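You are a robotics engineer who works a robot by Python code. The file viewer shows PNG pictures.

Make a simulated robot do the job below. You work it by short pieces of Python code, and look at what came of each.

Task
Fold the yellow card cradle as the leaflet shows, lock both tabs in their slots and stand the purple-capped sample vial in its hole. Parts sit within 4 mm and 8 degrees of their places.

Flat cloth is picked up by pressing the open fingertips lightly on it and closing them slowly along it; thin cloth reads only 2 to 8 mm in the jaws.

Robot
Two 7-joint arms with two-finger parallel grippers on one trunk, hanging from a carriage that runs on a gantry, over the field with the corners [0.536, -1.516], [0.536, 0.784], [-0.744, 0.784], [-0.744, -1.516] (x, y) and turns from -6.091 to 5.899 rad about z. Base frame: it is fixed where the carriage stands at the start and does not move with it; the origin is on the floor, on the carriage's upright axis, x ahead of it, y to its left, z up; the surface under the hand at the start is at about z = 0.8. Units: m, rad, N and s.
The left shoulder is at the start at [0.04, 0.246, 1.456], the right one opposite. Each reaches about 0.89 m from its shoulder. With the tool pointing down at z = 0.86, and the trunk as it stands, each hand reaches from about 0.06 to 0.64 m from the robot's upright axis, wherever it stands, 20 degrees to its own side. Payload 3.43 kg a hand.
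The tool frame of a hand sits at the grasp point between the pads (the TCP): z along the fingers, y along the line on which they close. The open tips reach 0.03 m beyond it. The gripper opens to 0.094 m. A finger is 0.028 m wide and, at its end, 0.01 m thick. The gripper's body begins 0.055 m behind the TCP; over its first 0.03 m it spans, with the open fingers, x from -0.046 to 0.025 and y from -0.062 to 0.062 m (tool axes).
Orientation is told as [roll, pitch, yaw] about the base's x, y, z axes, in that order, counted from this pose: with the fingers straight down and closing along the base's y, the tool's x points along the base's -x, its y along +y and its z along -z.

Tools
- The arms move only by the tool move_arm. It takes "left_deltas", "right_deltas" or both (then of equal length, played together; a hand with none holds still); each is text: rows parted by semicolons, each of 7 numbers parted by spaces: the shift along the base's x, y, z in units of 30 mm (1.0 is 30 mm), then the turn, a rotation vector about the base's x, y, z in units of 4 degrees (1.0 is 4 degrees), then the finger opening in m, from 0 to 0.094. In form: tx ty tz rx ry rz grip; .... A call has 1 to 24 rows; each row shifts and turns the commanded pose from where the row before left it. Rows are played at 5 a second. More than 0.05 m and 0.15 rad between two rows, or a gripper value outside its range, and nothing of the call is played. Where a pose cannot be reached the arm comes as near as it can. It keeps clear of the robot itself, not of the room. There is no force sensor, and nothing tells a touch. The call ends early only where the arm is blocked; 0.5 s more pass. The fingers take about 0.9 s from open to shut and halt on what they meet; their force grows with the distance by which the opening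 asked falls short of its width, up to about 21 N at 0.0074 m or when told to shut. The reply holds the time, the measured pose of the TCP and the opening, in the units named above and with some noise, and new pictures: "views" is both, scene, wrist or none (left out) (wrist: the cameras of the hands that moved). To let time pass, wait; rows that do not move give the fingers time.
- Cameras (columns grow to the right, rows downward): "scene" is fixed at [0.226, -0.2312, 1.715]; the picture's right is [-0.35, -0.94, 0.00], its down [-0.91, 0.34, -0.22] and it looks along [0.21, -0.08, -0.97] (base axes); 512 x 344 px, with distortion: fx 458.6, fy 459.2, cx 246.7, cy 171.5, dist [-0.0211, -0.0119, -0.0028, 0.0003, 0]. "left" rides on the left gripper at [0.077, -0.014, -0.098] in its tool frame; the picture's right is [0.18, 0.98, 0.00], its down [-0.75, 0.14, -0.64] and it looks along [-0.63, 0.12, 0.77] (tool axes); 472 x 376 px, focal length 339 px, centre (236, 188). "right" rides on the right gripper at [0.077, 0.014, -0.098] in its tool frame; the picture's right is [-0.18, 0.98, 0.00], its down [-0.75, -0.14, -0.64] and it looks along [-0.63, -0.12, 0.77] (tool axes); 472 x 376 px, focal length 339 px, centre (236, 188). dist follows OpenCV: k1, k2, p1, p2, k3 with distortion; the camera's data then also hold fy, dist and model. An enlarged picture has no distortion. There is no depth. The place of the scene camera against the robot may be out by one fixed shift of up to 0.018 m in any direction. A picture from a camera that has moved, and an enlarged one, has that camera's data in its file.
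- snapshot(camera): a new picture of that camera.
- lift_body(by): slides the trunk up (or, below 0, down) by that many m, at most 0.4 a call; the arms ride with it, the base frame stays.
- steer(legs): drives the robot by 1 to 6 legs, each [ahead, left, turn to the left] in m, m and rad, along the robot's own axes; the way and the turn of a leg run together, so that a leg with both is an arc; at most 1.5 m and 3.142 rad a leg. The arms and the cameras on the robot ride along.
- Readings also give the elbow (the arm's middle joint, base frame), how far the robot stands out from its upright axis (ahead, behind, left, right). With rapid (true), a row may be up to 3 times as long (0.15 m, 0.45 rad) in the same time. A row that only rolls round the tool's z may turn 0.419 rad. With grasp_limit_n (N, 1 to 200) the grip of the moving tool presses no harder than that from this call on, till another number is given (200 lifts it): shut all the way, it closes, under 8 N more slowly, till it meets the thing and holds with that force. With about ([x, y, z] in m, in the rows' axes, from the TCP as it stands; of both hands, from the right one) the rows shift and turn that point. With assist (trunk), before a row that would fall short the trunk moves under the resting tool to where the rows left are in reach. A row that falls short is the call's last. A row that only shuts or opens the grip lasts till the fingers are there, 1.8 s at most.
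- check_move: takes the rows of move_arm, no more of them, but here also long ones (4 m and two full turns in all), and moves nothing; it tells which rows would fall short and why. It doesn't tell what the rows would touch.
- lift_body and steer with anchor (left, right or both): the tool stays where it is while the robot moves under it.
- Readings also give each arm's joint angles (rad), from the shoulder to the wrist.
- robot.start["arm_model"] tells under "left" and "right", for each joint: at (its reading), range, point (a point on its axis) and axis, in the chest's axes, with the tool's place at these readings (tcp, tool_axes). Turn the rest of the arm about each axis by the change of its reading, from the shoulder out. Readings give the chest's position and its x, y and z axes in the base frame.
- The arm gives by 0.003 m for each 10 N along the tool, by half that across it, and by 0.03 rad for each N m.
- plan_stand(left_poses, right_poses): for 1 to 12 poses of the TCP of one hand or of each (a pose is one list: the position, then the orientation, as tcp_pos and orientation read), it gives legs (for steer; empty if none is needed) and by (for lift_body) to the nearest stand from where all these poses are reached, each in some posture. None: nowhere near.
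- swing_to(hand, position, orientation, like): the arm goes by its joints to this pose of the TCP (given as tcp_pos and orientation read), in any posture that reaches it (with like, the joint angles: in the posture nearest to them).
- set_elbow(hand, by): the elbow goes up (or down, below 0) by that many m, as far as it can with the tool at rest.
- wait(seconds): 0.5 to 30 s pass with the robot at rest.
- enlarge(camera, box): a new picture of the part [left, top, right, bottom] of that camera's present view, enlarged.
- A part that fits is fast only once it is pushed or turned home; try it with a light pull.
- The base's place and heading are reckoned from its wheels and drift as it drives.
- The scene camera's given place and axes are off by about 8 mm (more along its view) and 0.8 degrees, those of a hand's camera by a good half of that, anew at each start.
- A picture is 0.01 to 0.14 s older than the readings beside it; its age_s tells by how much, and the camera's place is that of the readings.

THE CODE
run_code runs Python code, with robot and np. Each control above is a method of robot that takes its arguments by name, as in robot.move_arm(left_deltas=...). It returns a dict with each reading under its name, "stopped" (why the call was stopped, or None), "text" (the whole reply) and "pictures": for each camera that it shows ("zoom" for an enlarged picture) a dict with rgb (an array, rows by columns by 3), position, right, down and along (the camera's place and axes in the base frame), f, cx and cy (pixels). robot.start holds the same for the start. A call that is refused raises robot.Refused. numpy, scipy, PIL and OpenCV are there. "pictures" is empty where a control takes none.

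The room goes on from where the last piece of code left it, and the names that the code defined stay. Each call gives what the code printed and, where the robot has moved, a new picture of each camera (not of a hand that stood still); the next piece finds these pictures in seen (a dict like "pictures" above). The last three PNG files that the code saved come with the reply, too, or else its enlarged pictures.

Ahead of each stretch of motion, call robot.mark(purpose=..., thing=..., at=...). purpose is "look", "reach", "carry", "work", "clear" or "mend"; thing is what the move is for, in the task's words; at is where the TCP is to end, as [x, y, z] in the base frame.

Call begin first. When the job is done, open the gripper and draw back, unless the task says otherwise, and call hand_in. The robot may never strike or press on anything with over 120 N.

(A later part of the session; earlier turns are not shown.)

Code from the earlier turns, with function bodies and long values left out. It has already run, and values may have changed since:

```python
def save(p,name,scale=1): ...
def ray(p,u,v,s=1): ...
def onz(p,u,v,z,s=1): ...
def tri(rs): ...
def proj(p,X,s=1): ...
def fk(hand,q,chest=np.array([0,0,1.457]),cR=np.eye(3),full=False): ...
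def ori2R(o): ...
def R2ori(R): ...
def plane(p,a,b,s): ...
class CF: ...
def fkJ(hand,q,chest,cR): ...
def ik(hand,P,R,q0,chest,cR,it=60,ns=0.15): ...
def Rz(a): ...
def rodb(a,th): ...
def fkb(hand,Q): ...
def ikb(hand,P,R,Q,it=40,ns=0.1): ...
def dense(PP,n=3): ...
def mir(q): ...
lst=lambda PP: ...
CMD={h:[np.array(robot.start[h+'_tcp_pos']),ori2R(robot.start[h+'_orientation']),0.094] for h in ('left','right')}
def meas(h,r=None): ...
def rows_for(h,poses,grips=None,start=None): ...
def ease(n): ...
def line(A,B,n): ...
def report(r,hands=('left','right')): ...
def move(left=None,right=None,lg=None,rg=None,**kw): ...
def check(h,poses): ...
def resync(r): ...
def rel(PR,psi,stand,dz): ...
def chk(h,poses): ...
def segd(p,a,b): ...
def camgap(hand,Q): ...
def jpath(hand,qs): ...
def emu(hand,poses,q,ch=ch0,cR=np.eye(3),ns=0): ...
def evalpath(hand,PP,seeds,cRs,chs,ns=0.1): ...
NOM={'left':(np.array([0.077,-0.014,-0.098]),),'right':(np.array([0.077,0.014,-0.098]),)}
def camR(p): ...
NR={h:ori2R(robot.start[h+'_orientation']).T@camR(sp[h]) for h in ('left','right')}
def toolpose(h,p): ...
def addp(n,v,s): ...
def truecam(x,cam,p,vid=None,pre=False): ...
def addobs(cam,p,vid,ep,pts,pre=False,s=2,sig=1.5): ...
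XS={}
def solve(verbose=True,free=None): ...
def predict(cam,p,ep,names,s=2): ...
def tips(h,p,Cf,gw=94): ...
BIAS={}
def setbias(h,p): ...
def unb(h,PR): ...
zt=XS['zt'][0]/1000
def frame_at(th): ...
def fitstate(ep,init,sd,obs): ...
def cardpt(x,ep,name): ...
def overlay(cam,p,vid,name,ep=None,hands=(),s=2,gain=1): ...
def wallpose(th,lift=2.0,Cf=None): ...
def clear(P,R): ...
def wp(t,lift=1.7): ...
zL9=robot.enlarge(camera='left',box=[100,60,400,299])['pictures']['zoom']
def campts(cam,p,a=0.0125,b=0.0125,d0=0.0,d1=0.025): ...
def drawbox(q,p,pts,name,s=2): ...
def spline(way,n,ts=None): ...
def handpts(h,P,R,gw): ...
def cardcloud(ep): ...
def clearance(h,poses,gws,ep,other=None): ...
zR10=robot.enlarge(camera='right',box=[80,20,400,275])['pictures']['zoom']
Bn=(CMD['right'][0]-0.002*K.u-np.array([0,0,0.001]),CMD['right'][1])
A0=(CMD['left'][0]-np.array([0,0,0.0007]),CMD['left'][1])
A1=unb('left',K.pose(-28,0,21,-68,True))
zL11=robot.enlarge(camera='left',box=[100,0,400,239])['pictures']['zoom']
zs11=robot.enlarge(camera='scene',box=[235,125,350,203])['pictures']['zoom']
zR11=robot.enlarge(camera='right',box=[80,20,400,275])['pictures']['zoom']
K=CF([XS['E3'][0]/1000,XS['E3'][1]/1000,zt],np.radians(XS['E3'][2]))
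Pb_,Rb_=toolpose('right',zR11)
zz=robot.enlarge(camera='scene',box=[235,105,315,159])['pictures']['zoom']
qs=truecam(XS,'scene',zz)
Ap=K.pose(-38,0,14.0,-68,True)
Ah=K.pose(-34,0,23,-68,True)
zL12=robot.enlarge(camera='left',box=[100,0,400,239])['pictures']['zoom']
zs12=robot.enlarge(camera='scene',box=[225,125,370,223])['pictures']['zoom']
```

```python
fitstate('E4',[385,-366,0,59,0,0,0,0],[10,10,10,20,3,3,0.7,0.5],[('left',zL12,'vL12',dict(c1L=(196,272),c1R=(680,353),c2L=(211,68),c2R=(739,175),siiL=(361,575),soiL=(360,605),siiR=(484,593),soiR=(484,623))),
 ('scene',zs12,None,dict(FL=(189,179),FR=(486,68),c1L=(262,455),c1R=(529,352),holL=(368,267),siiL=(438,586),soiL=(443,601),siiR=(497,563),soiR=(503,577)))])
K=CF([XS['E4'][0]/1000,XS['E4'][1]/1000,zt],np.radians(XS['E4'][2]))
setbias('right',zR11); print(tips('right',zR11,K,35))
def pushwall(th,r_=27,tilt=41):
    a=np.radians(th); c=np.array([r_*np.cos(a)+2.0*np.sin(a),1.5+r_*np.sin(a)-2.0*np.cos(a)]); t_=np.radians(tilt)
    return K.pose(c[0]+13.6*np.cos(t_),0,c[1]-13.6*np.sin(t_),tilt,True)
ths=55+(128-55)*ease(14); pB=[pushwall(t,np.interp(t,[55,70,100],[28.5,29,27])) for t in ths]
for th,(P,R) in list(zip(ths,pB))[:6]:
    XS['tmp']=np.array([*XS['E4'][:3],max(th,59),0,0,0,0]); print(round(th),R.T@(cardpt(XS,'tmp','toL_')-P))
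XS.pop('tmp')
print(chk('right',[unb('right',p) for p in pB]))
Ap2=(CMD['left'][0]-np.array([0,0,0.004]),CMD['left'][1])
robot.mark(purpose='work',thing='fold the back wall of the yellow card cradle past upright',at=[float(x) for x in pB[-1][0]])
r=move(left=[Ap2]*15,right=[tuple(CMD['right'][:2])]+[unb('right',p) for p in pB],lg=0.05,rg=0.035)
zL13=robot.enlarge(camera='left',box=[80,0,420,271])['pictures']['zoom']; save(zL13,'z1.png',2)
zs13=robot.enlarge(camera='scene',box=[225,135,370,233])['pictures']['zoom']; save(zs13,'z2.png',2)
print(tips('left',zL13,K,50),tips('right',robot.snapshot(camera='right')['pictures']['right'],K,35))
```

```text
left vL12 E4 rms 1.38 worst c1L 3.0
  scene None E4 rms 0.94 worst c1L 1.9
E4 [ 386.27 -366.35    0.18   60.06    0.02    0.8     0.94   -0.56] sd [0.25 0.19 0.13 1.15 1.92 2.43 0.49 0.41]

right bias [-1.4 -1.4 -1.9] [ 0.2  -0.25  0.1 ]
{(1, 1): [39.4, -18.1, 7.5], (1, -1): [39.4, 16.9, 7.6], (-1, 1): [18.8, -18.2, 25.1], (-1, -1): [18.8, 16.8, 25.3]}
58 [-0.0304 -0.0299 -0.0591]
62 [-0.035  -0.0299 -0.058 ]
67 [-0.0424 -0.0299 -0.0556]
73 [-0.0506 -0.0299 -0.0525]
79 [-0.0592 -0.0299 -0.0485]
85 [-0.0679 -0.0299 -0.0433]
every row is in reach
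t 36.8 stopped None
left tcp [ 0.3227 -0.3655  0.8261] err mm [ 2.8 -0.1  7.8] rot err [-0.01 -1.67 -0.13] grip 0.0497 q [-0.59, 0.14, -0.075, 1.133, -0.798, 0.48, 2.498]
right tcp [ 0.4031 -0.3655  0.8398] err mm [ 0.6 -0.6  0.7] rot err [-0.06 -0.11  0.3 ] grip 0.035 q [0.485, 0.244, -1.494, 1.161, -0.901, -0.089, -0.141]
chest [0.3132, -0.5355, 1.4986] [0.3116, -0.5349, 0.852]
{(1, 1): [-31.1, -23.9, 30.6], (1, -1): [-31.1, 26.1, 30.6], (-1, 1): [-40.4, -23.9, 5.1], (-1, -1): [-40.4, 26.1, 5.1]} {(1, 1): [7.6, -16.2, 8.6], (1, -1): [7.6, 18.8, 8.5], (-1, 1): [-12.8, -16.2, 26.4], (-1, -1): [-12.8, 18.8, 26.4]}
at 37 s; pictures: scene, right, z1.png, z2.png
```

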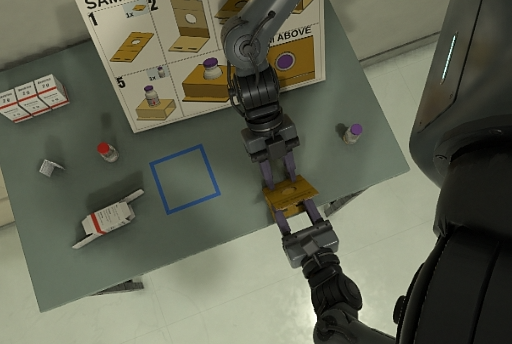

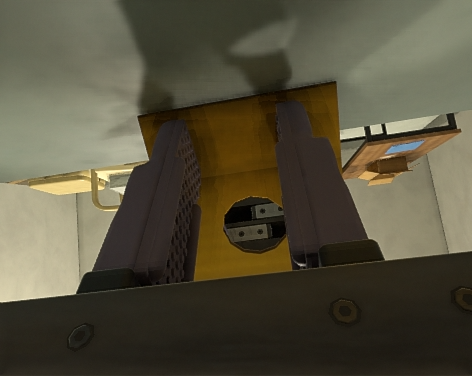

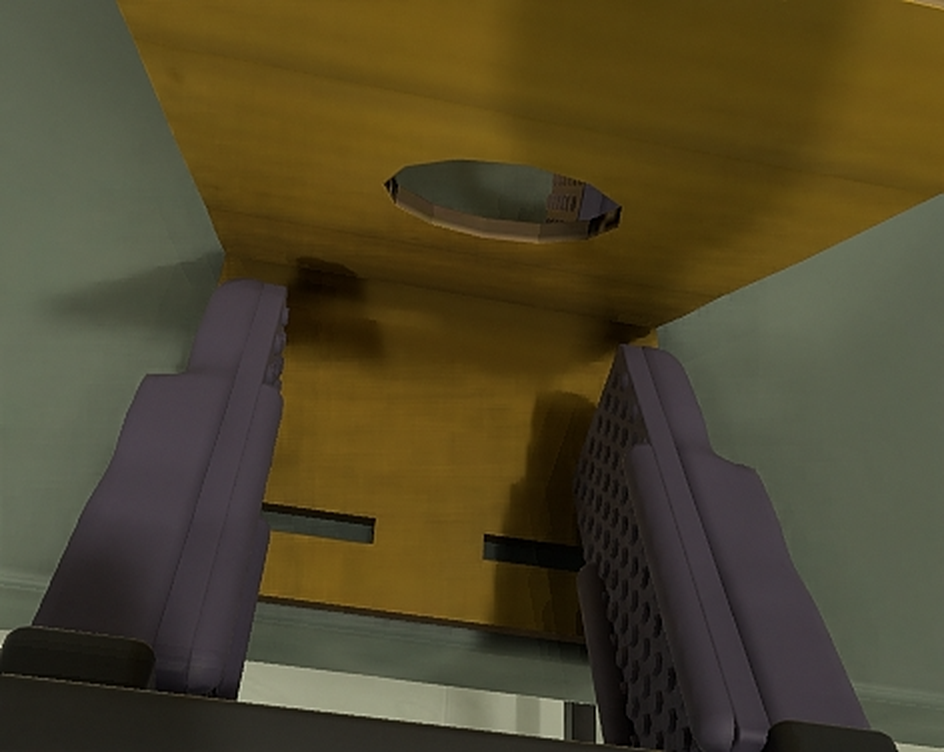

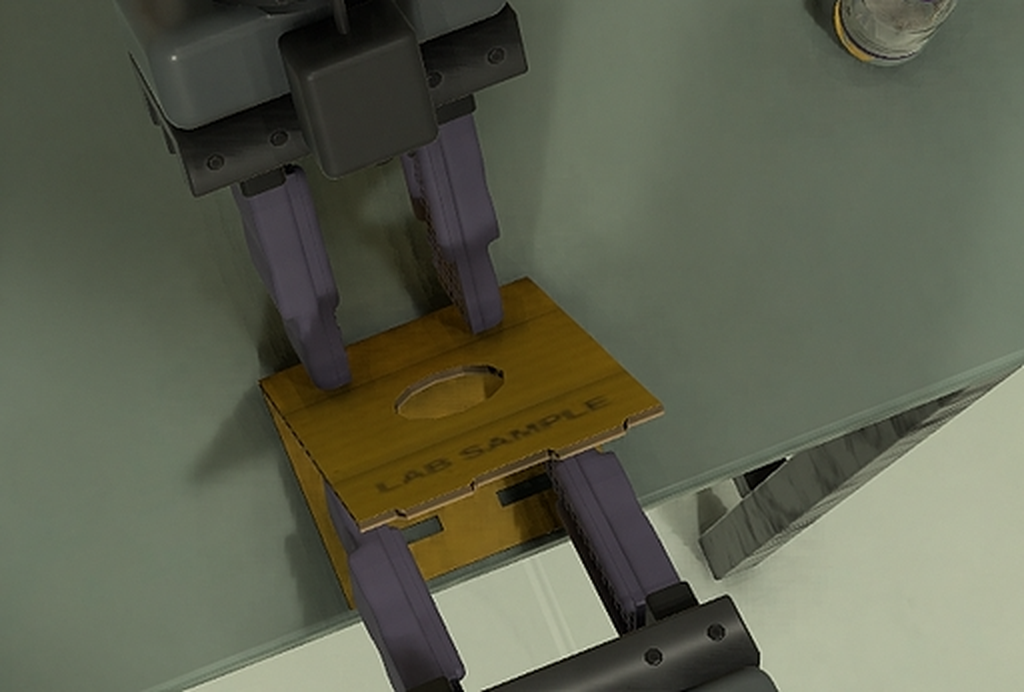

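```python
fitstate('E5',[386,-366,0,122,0,0,0,0],[10,10,10,20,2,2,1.0,0.7],[('left',zL13,'vL13',dict(c1L=(225,254),c1R=(655,329),siiL=(375,516),soiL=(374,542),siiR=(485,533),soiR=(485,559))),
 ('scene',zs13,None,{'FL_':(358,525),'FR_':(662,407),'w0L_':(259,381),'w0R_':(526,277),'holL_':(450,391),'siiL':(438,516),'soiL':(443,531),'siiR':(497,492),'soiR':(503,506)})])
```

```text
left vL13 E5 rms 1.47 worst siiL 2.5
  scene None E5 rms 0.86 worst soiL 1.7
E5 [ 386.08 -366.23    0.21  122.68    1.      0.95    0.81   -2.25] sd [0.27 0.25 0.2  1.24 1.73 1.74 0.62 0.56]
at 37 s; pictures: none, as the robot has not moved
```

```python
pB=[pushwall(t,27) for t in (131,134,136,136,136)]+[pushwall(t,25) for t in 136-(136-84)*ease(8)]
r=move(right=[unb('right',p) for p in pB],rg=0.035)
zL14=robot.enlarge(camera='left',box=[80,0,420,271])['pictures']['zoom']; save(zL14,'z1.png',2)
zs14=robot.enlarge(camera='scene',box=[225,135,370,233])['pictures']['zoom']; save(zs14,'z2.png',2)
zR14=robot.enlarge(camera='right',box=[80,20,400,275])['pictures']['zoom']; save(zR14,'z3.png',2)
print(tips('right',zR14,K,35))
```

```text
t 39.8 stopped None
right tcp [ 0.4235 -0.363   0.8412] err mm [ 1.3  1.9 -0. ] rot err [ 0.07 -0.17  0.19] grip 0.035 q [0.503, 0.267, -1.485, 1.159, -0.92, -0.068, -0.152]
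chest [0.3131, -0.5355, 1.4986] [0.3116, -0.5349, 0.852]
{(1, 1): [25.4, -16.8, 9.0], (1, -1): [25.4, 18.2, 8.9], (-1, 1): [4.9, -16.7, 26.8], (-1, -1): [4.9, 18.3, 26.7]}
at 40 s; pictures: scene, right, z1.png, z2.png, z3.png
```

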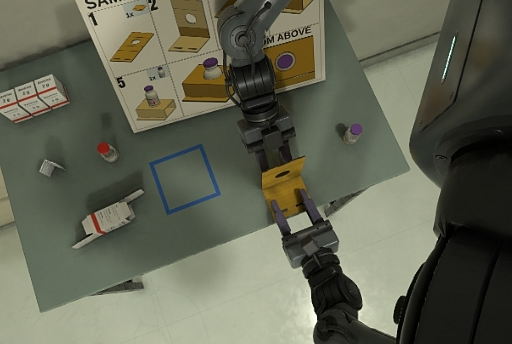

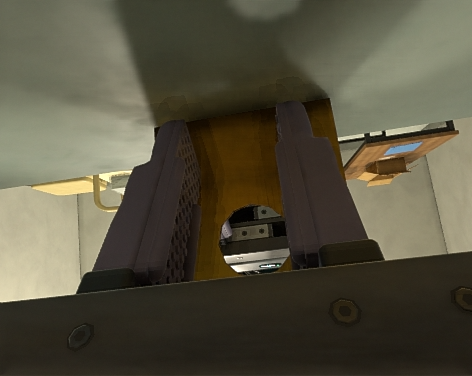

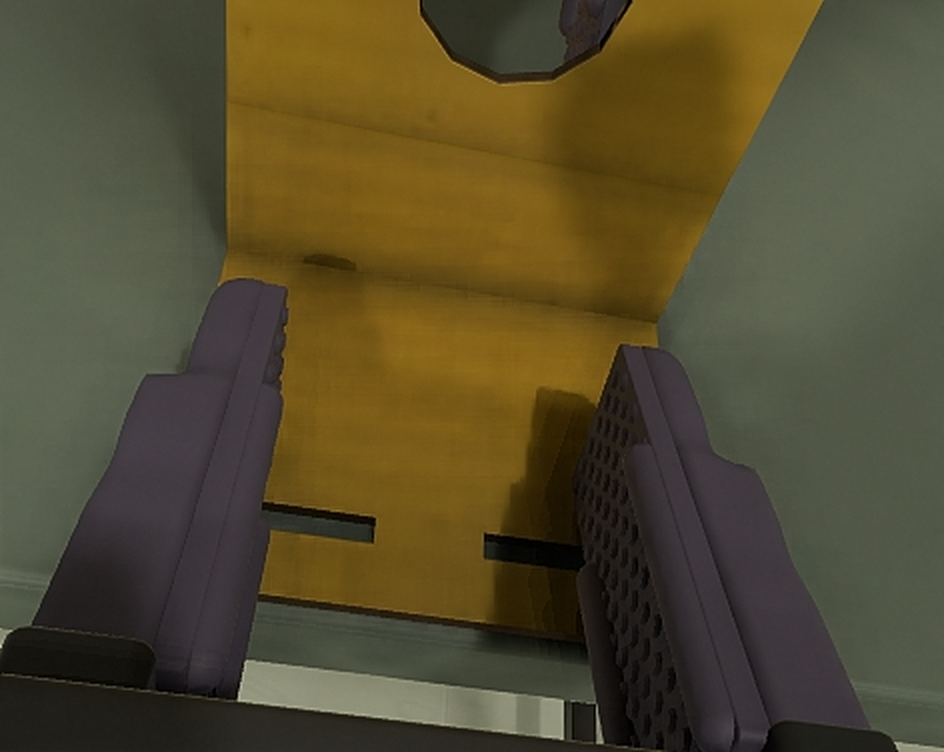

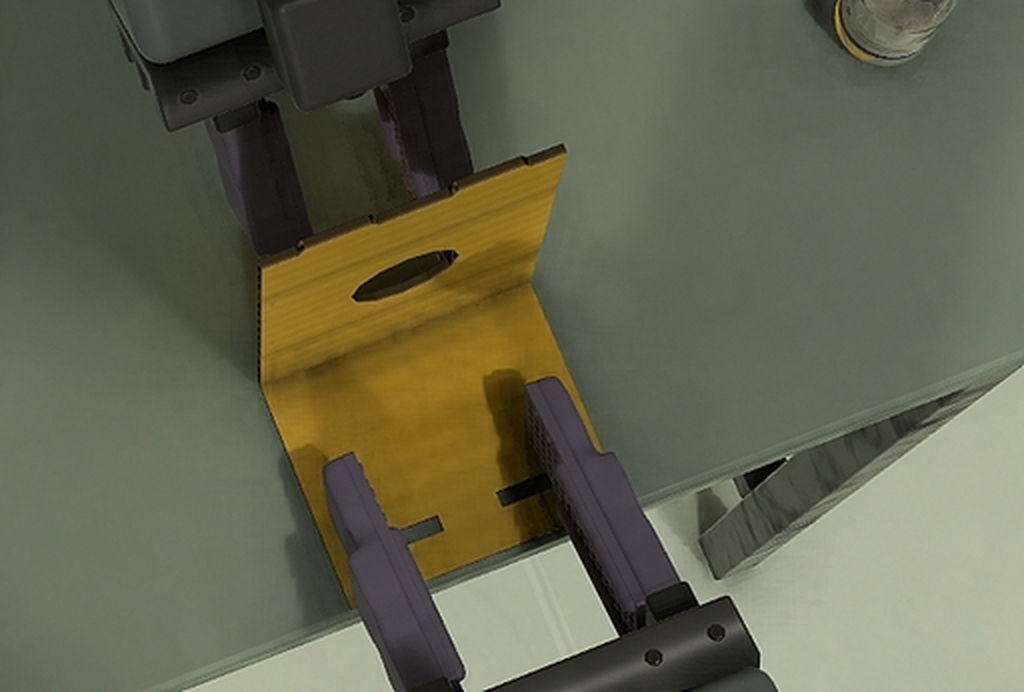

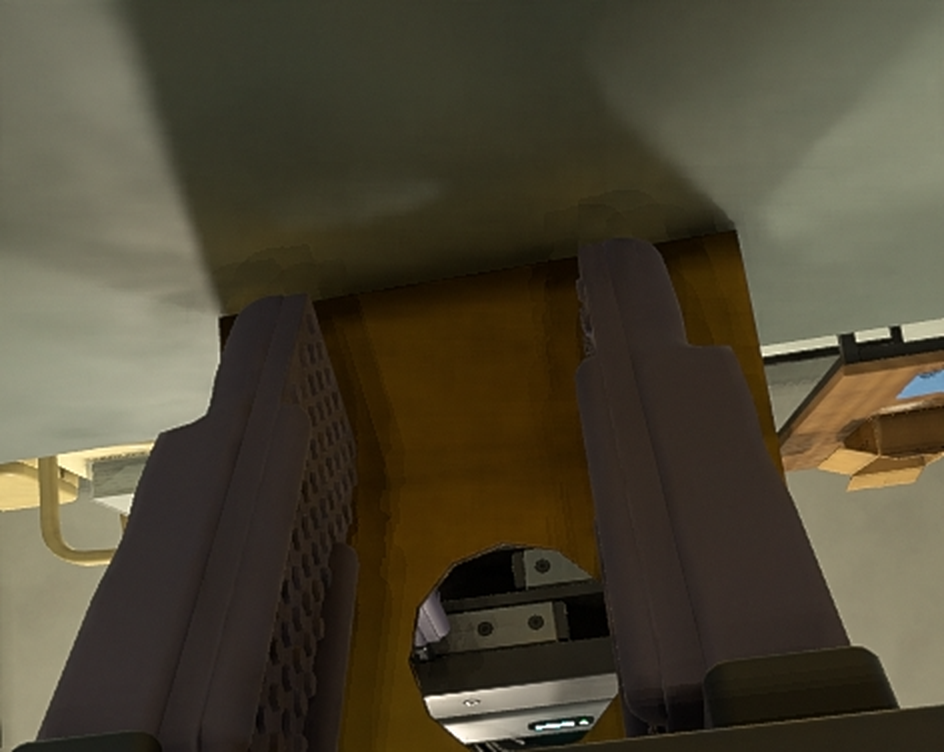

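```python
fitstate('E6',[386,-366,0,88,0,0,0,0],[10,10,10,20,2,2,0.3,0.2],[('right',zR14,'vR14',{'c1L_':(219,318),'c1R_':(737,229)}),
 ('scene',zs14,None,{'FL':(263,268),'FR':(565,150),'c1L':(261,387),'c1R':(531,283),'holL':(405,277),'siiL':(438,516),'soiL':(443,531),'siiR':(497,492),'soiR':(503,506)})])
K=CF([XS['E6'][0]/1000,XS['E6'][1]/1000,zt],np.radians(XS['E6'][2]))
print(tips('right',zR14,K,35),[K.inv(cardpt(XS,'E6',k)).round(1) for k in ('c2L_','c3L_','FL_')])
overlay('left',zL14,None,'z1.png','E6')
```

```text
right vR14 E6 rms 1.59 worst c1R_ 2.6
  scene None E6 rms 1.24 worst c1R 2.8
E6 [ 385.99 -366.44    0.46   85.52   -0.38   -0.35   -0.04   -0.  ] sd [0.24 0.21 0.26 1.13 1.67 1.69 0.26 0.2 ]

{(1, 1): [25.6, -16.8, 9.0], (1, -1): [25.7, 18.2, 8.9], (-1, 1): [5.1, -16.7, 26.8], (-1, -1): [5.3, 18.3, 26.7]} [array([ 3.6, 41.9, 32.1]), array([ 8.4, 41.9, 88. ]), array([ 11. ,  41.9, 116.8])]
at 40 s; pictures: z1.png
```

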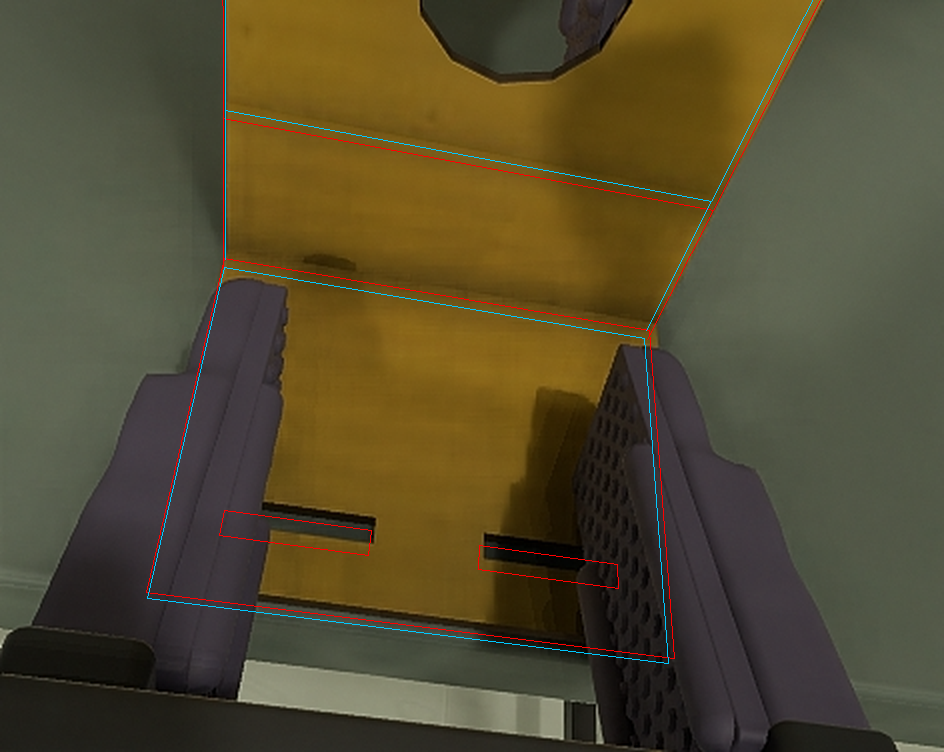

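```python
setbias('right',zR14); BIAS['right']=(np.array([0.0003,-0.0005,0.0]),BIAS['right'][1])
HB=K.pose(-5.2,0,15.7,50,True); B0=toolpose('right',zR14); B1=K.pose(17.5,0,17.5,45,True)
pB=line(B0,B1,4)+line(B1,HB,5)
clearance('right',pB[3:],0.094,'E6',handpts('left',*toolpose('left',zL14),0.05)); print(chk('right',[unb('right',p) for p in pB]))
robot.mark(purpose='reach',thing='back wall of the yellow card cradle',at=[float(x) for x in HB[0]])
r=move(right=[unb('right',p) for p in pB[:4]]+[unb('right',pB[3])]+[unb('right',p) for p in pB[4:]],rg=0.094)
zR15=robot.enlarge(camera='right',box=[80,20,400,275])['pictures']['zoom']; save(dict(rgb=np.clip(zR15['rgb']*1.4,0,255)),'z1.png',2)
zs15=robot.enlarge(camera='scene',box=[225,135,370,233])['pictures']['zoom']; save(zs15,'z2.png',2)
print(tips('right',zR15,K,94))
```

```text
right bias [-1.1 -0.6 -1.3] [ 0.03 -0.17  0.14]
1 leaflet 16 table 8 vial 91 card: fin 7 body 36 cam 153 other 40
2 leaflet 17 table 7 vial 91 card: fin 5 body 34 cam 151 other 37
3 leaflet 19 table 7 vial 91 card: fin 5 body 30 cam 147 other 32
4 leaflet 22 table 6 vial 91 card: fin 5 body 27 cam 143 other 27
5 leaflet 24 table 5 vial 91 card: fin 5 body 24 cam 139 other 23
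6 leaflet 25 table 5 vial 91 card: fin 5 body 21 cam 136 other 20
every row is in reach
t 42.1 stopped None
right tcp [ 0.4027 -0.366   0.8354] err mm [-0.8 -0.2  1. ] rot err [ 0.07 -0.15  0.53] grip 0.0934 q [0.492, 0.195, -1.489, 0.986, -0.942, 0.136, -0.253]
chest [0.313, -0.5356, 1.4986] [0.3116, -0.5349, 0.852]
{(1, 1): [2.7, -46.3, 6.8], (1, -1): [2.2, 47.7, 7.1], (-1, 1): [-14.7, -46.4, 27.7], (-1, -1): [-15.2, 47.6, 27.9]}
at 42 s; pictures: scene, right, z1.png, z2.png
```

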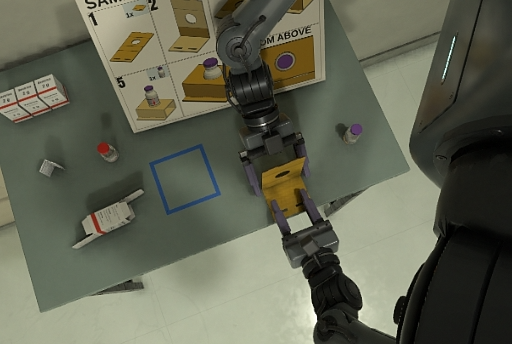

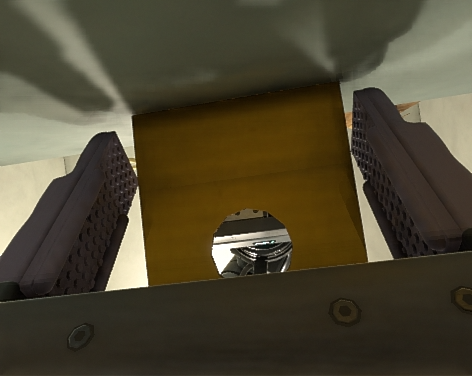

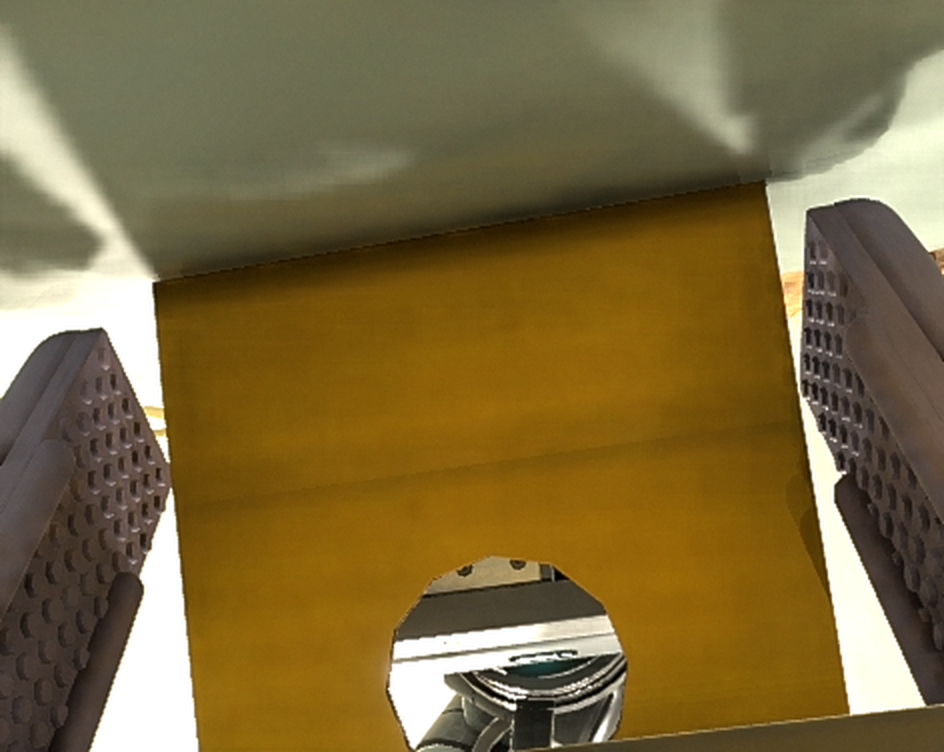

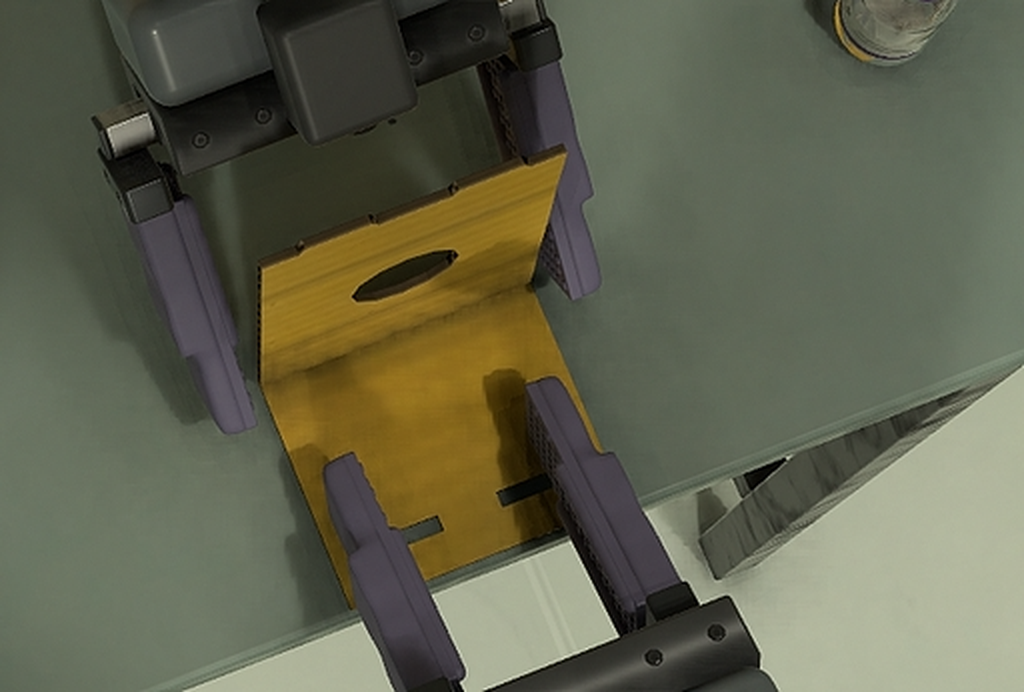

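```python
Bh=(CMD['right'][0]-np.array([0,0,0.001])-0.0005*K.v,Rz(np.radians(-0.3))@CMD['right'][1])
r=move(right=[Bh,Bh],rg=[0.06,0.06],grasp_limit_n=18)
zR16=robot.enlarge(camera='right',box=[80,20,400,275])['pictures']['zoom']; print(tips('right',zR16,K,83))
c2=np.array([2.6,32.3])
def pushlid(lam,rho,tilt,gap=0):
    a=np.radians(lam); c=c2+rho*np.array([np.cos(a),np.sin(a)])+(2.2+gap)*np.array([np.sin(a),-np.cos(a)]); t_=np.radians(tilt)
    return K.pose(c[0]+13.6*np.cos(t_),0,c[1]-13.6*np.sin(t_),tilt,True)
BIAS['left']=(np.array([0.0006,-0.001,0.0008]),np.eye(3))
wayA=[K.pose(-37,0,17,-67,True),K.pose(-42,0,55,-55,True),K.pose(-30,0,115,-30,True),K.pose(2,0,138,-12,True),K.pose(27,0,131,-6,True),pushlid(85,80,-5,3)]
pA1=spline(wayA,18)
lams=85+(203-85)*ease(20); rho=np.interp(lams,[85,110,135,160,203],[80,62,49,46,46]); tl=np.interp(lams,[85,140,203],[-5,-8,-24])
pA2=[pushlid(*x) for x in zip(lams,rho,tl)]
def handpts(h,P,R,gw):
    g=np.linspace
    cam=np.array([P+R@(NOM[h][0]+NR[h]@np.array([sx*.014,sy*.014,-d])) for sx in (1,0,-1) for sy in (1,0,-1) for d in (0,0.015,0.03)]+[P+R@np.array([x,NOM[h][0][1]*x/.08,-.118]) for x in g(.04,.08,6)])
    bod=np.array([[x,y,z] for x in g(-.025,.025,6) for y in g(-.05,.05,13) for z in g(-.055,-.11,7)]+[[x,y,z] for x in (-.035,-.046) for y in g(-.016,.016,5) for z in g(-.062,-.105,6)])
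    fin=np.array([[x,sy*(gw/2+t_*(0.01 if z>0.005 else 0.016)),z] for x in (-.014,-.007,0,.007,.014) for sy in (1,-1) for t_ in (0,1) for z in g(-.06,.03,19)])
    wr=np.array([[.042*np.cos(a),.042*np.sin(a),z] for a in g(0,6.28,25) for z in (-.12,-.135,-.15)]+[[.052*np.cos(a),.052*np.sin(a),z] for a in g(0,6.28,25) for z in (-.17,-.19,-.21,-.24)])
    return dict(cam=cam,body=P+bod@R.T,fin=P+fin@R.T,wrist=P+wr@R.T)
HBp=handpts('right',*toolpose('right',zR16),0.083)
clearance('left',pA1[3:],0.05,'E6',HBp); clearance('left',pA2[::2],0.05,'E6',HBp)
print(chk('left',[unb('left',p) for p in (pA1+pA2)[1::2]]))
```

```text
t 43.1 stopped None
right tcp [ 0.4023 -0.3654  0.8346] err mm [-1.2  0.9  1.2] rot err [0.1  0.19 0.27] grip 0.0835 q [0.485, 0.199, -1.485, 0.984, -0.937, 0.141, -0.255]
chest [0.313, -0.5356, 1.4986] [0.3116, -0.5349, 0.852]
{(1, 1): [1.2, -41.4, 4.7], (1, -1): [1.4, 41.6, 4.9], (-1, 1): [-16.1, -41.4, 25.6], (-1, -1): [-15.9, 41.6, 25.8]}
1 leaflet 222 table 39 vial 139 card: fin 38 body 94 cam 124 other 35
2 leaflet 227 table 50 vial 140 card: fin 40 body 106 cam 125 other 42
3 leaflet 231 table 62 vial 141 card: fin 39 body 103 cam 128 other 50
4 leaflet 234 table 74 vial 143 card: fin 38 body 101 cam 131 other 59
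5 leaflet 237 table 87 vial 145 card: fin 35 body 100 cam 135 other 62
6 leaflet 238 table 98 vial 147 card: fin 32 body 101 cam 139 other 57
7 leaflet 238 table 108 vial 148 card: fin 28 body 102 cam 143 other 54
8 leaflet 236 table 117 vial 150 card: fin 24 body 103 cam 147 other 51
9 leaflet 232 table 126 vial 151 card: fin 21 body 105 cam 153 other 47
10 leaflet 226 table 133 vial 151 card: fin 21 body 106 cam 157 other 43
11 leaflet 218 table 135 vial 150 card: fin 20 body 104 cam 160 other 37
12 leaflet 205 table 134 vial 147 card: fin 15 body 100 cam 163 other 27
13 leaflet 194 table 131 vial 144 card: fin 11 body 96 cam 165 other 18
14 leaflet 189 table 124 vial 141 card: fin 6 body 89 cam 160 other 12
15 leaflet 182 table 112 vial 135 card: fin 4 body 76 cam 151 other 9
1 leaflet 188 table 110 vial 134 card: fin 3 body 75 cam 144 other 9
2 leaflet 194 table 103 vial 133 card: fin 1 body 70 cam 132 other 15
3 leaflet 199 table 92 vial 131 card: fin 1 body 61 cam 118 other 25
4 leaflet 201 table 80 vial 129 card: fin 5 body 50 cam 103 other 33
5 leaflet 201 table 67 vial 129 card: fin 10 body 40 cam 88 other 28
6 leaflet 202 table 57 vial 130 card: fin 16 body 38 cam 77 other 25
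7 leaflet 201 table 46 vial 131 card: fin 19 body 40 cam 67 other 21
8 leaflet 198 table 35 vial 131 card: fin 21 body 44 cam 59 other 16
9 leaflet 194 table 26 vial 131 card: fin 20 body 47 cam 53 other 10
10 leaflet 190 table 19 vial 131 card: fin 18 body 49 cam 48 other 7
every row is in reach
at 43 s; pictures: scene, right, 143_zoom.png
```

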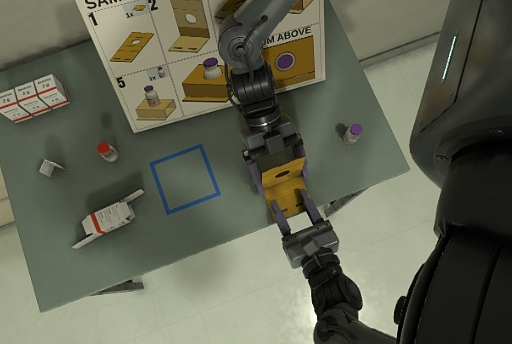

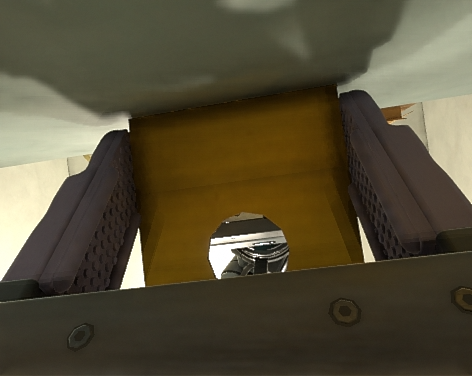

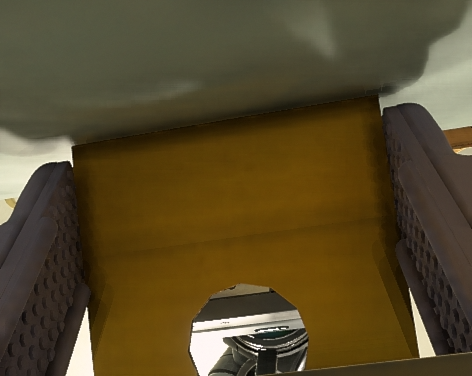

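```python
robot.mark(purpose='reach',thing='lid of the yellow card cradle',at=[float(x) for x in pA1[-1][0]])
r=move(left=[unb('left',p) for p in pA1],lg=0.05)
zL17=robot.enlarge(camera='left',box=[60,0,420,287])['pictures']['zoom']; save(zL17,'z1.png',2)
print(tips('left',zL17,K,50)); print('actual-planned',(toolpose('left',zL17)[0]-pA1[-1][0])*1000)
overlay('left',zL17,None,'z2.png','E6',[(toolpose('right',zR16),83.5)])
```

```text
t 47.2 stopped None
left tcp [ 0.4114 -0.3667  0.9424] err mm [ 0.3 -1.5  1.2] rot err [-0.06  0.13  0.14] grip 0.0497 q [-0.482, -0.119, -0.733, 1.862, 1.323, -1.18, 1.602]
chest [0.313, -0.5363, 1.499] [0.3116, -0.5349, 0.852]
{(1, 1): [40.8, -25.2, 113.7], (1, -1): [40.7, 24.8, 113.6], (-1, 1): [13.8, -25.3, 111.4], (-1, -1): [13.7, 24.7, 111.3]}
actual-planned [-1.0029 -0.2445 -0.2214]
at 47 s; pictures: scene, left, z1.png, z2.png
```

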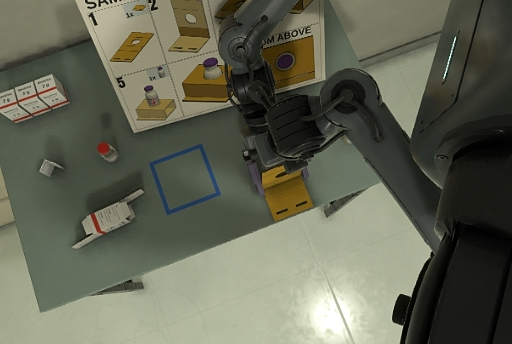

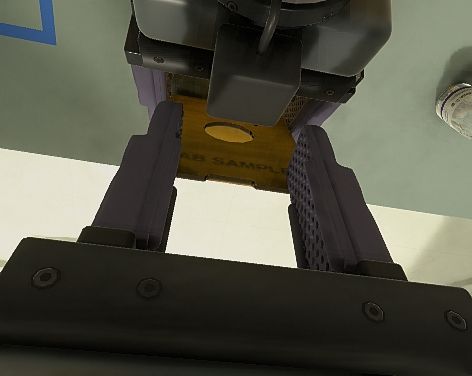

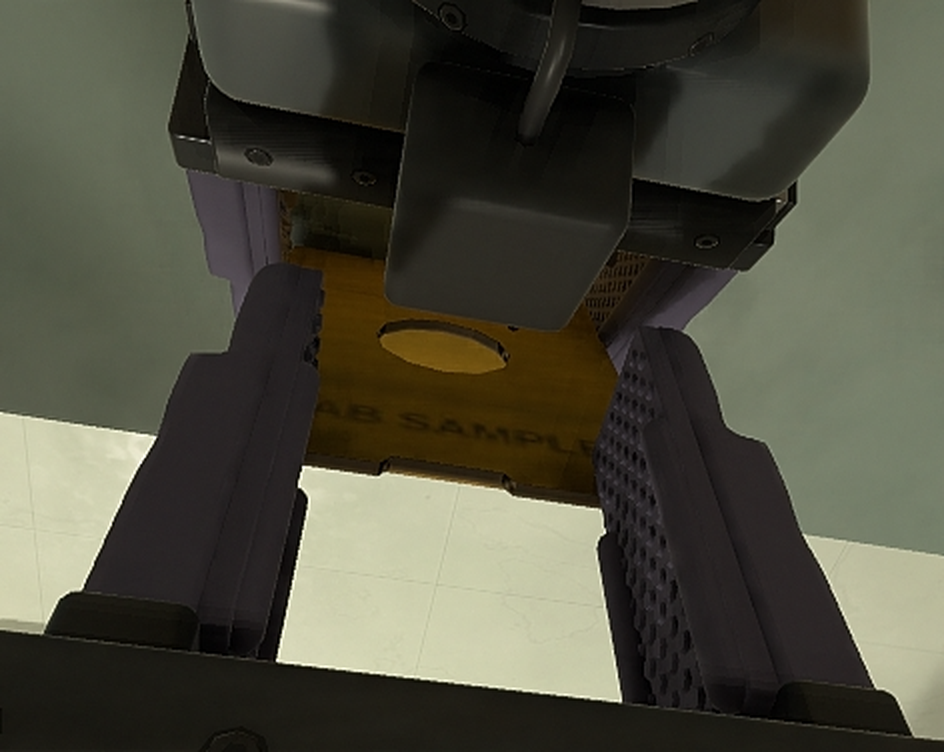

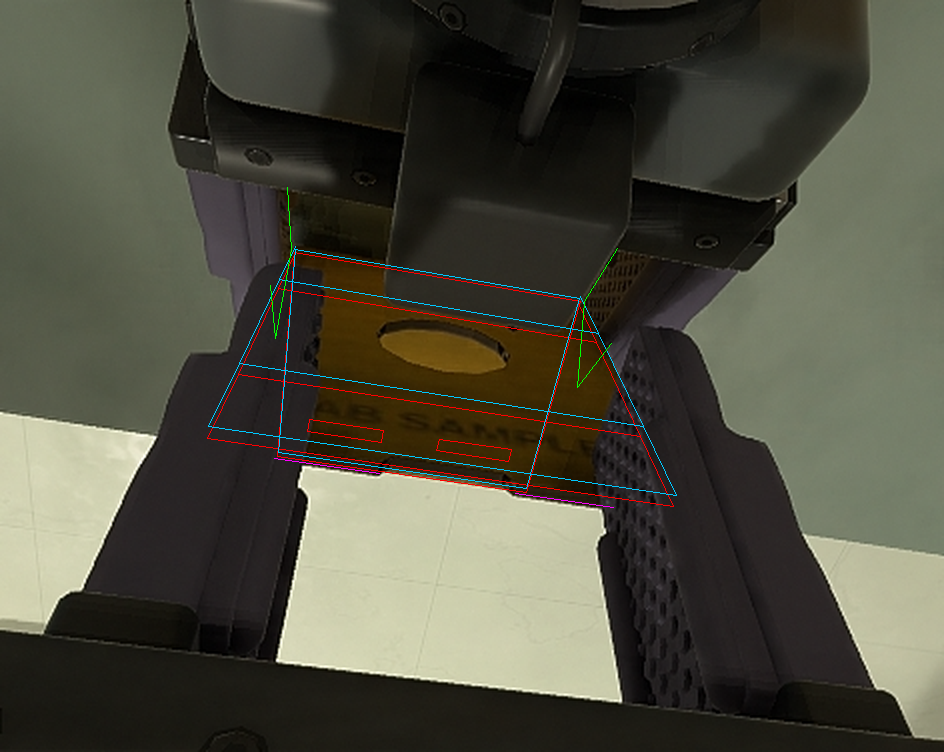

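```python
robot.mark(purpose='work',thing='fold the lid of the yellow card cradle',at=[float(x) for x in pA2[-1][0]])
r=move(left=[unb('left',p) for p in pA2[:11]],lg=[0.05]*5+[0.043]*6); print(lams[10])
zL18=robot.enlarge(camera='left',box=[60,0,420,287])['pictures']['zoom']; save(zL18,'z1.png',2)
zR18=robot.enlarge(camera='right',box=[80,20,400,275])['pictures']['zoom']; save(dict(rgb=np.clip(zR18['rgb']*1.4,0,255)),'z2.png',2)
zs18=robot.enlarge(camera='scene',box=[225,135,370,233])['pictures']['zoom']; save(zs18,'z3.png',2)
print(tips('left',zL18,K,43),tips('right',zR18,K,83))
```

```text
t 49.7 stopped None
left tcp [ 0.3554 -0.3671  0.8878] err mm [-0.1 -1.4  0.4] rot err [0.11 0.52 0.22] grip 0.0428 q [-0.764, -0.11, -0.398, 1.894, 0.447, -0.99, 2.098]
chest [0.3127, -0.5363, 1.4995] [0.3116, -0.5349, 0.852]
151.36025
{(1, 1): [-11.4, -22.4, 61.8], (1, -1): [-11.6, 20.6, 61.8], (-1, 1): [-38.1, -22.6, 56.8], (-1, -1): [-38.3, 20.4, 56.8]} {(1, 1): [1.6, -42.3, 4.4], (1, -1): [2.0, 40.7, 4.3], (-1, 1): [-15.9, -42.2, 25.2], (-1, -1): [-15.5, 40.8, 25.1]}
at 50 s; pictures: scene, left, z1.png, z2.png, z3.png
```

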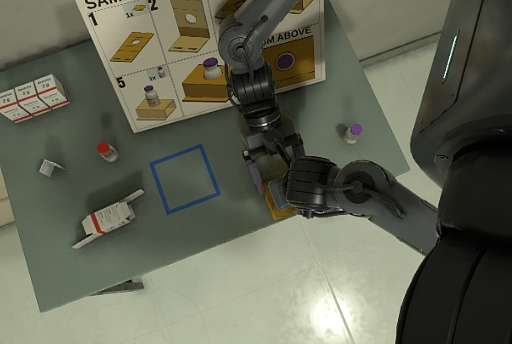

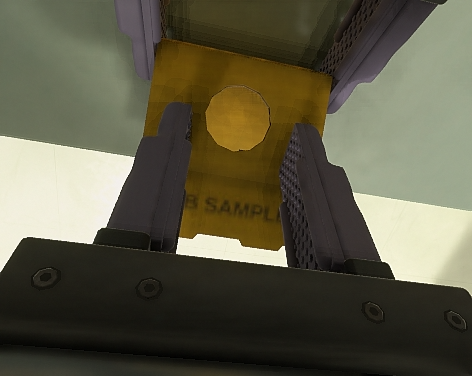

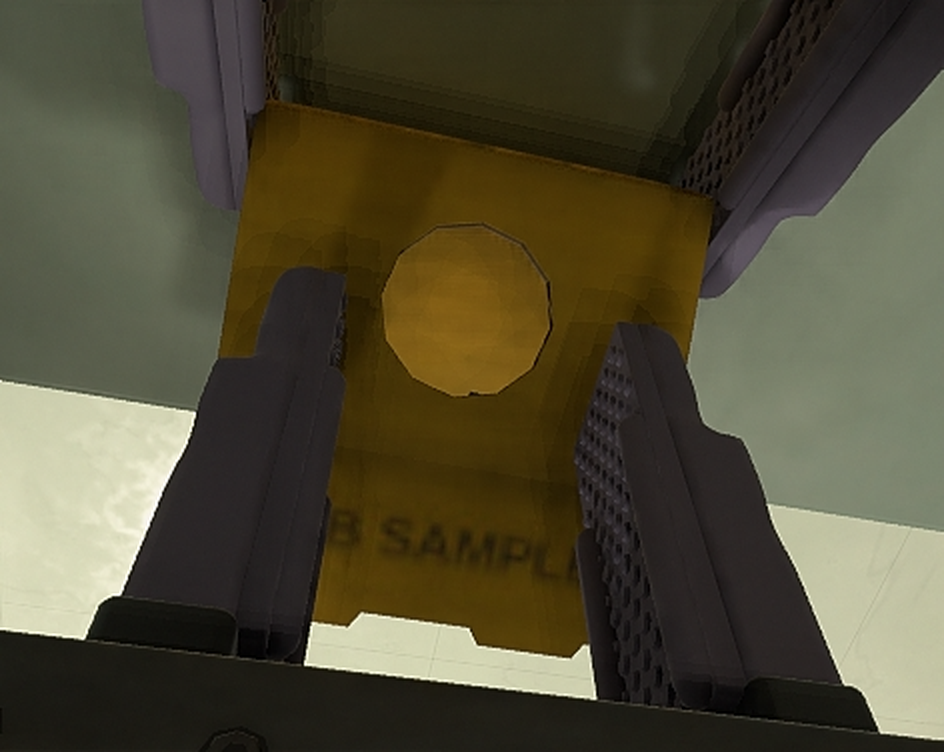

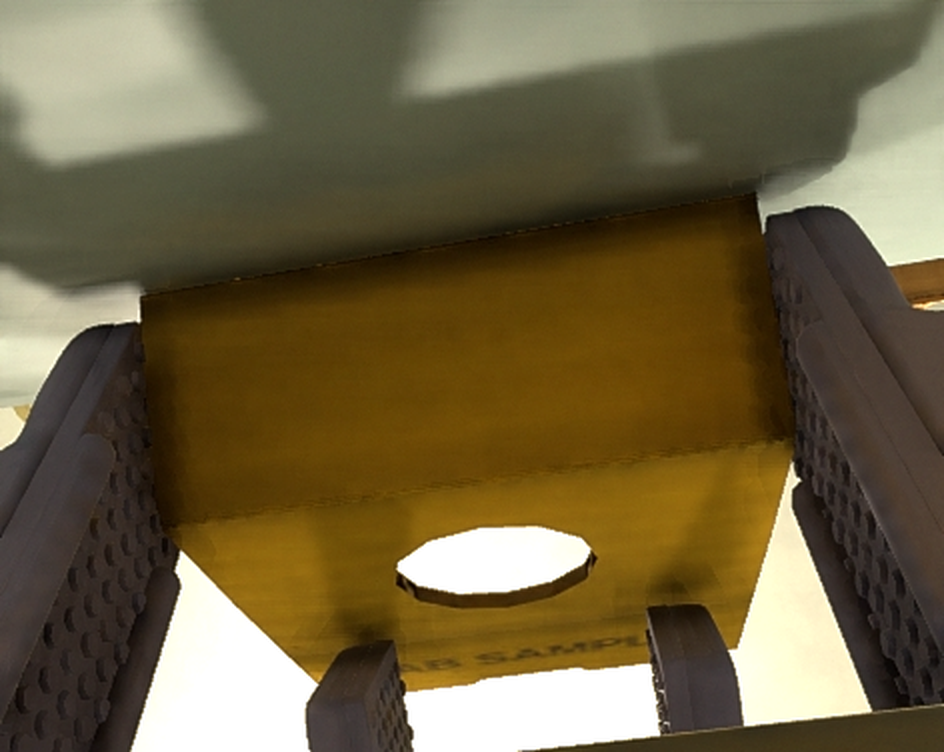

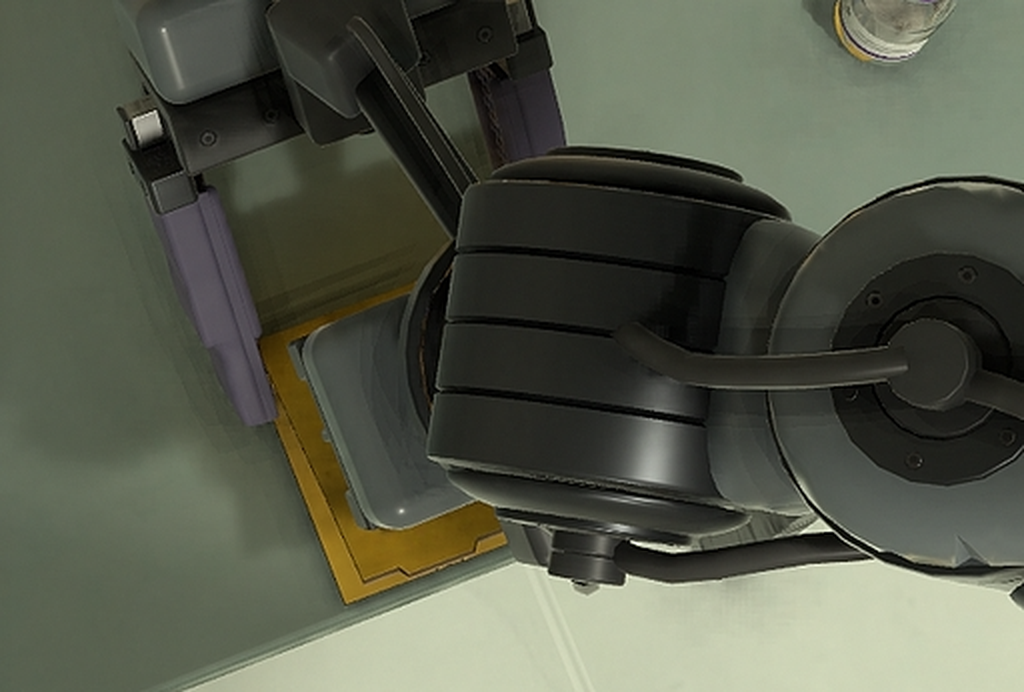

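```python
r=move(left=[unb('left',p) for p in pA2[11:]],lg=0.043)
zL19=robot.enlarge(camera='left',box=[60,0,420,287])['pictures']['zoom']; save(zL19,'z1.png',2)
zR19=robot.enlarge(camera='right',box=[80,20,400,275])['pictures']['zoom']; save(dict(rgb=np.clip(zR19['rgb']*1.4,0,255)),'z2.png',2)
zs19=robot.enlarge(camera='scene',box=[225,135,370,233])['pictures']['zoom']; save(zs19,'z3.png',2)
print(tips('left',zL19,K,43),tips('right',zR19,K,83))
```

```text
t 51.8 stopped None
left tcp [ 0.3448 -0.3666  0.8513] err mm [-0.2 -0.8  3.4] rot err [-0.21 -0.01  0.17] grip 0.0428 q [-0.81, -0.113, -0.143, 1.777, -0.171, -0.689, 2.419]
chest [0.3123, -0.5375, 1.4995] [0.3116, -0.5349, 0.852]
{(1, 1): [-15.7, -21.8, 29.8], (1, -1): [-15.8, 21.2, 29.7], (-1, 1): [-40.5, -21.9, 18.8], (-1, -1): [-40.6, 21.1, 18.7]} {(1, 1): [2.9, -42.5, 3.7], (1, -1): [3.1, 40.5, 3.5], (-1, 1): [-14.7, -42.4, 24.4], (-1, -1): [-14.4, 40.6, 24.2]}
at 52 s; pictures: scene, left, z1.png, z2.png, z3.png
```

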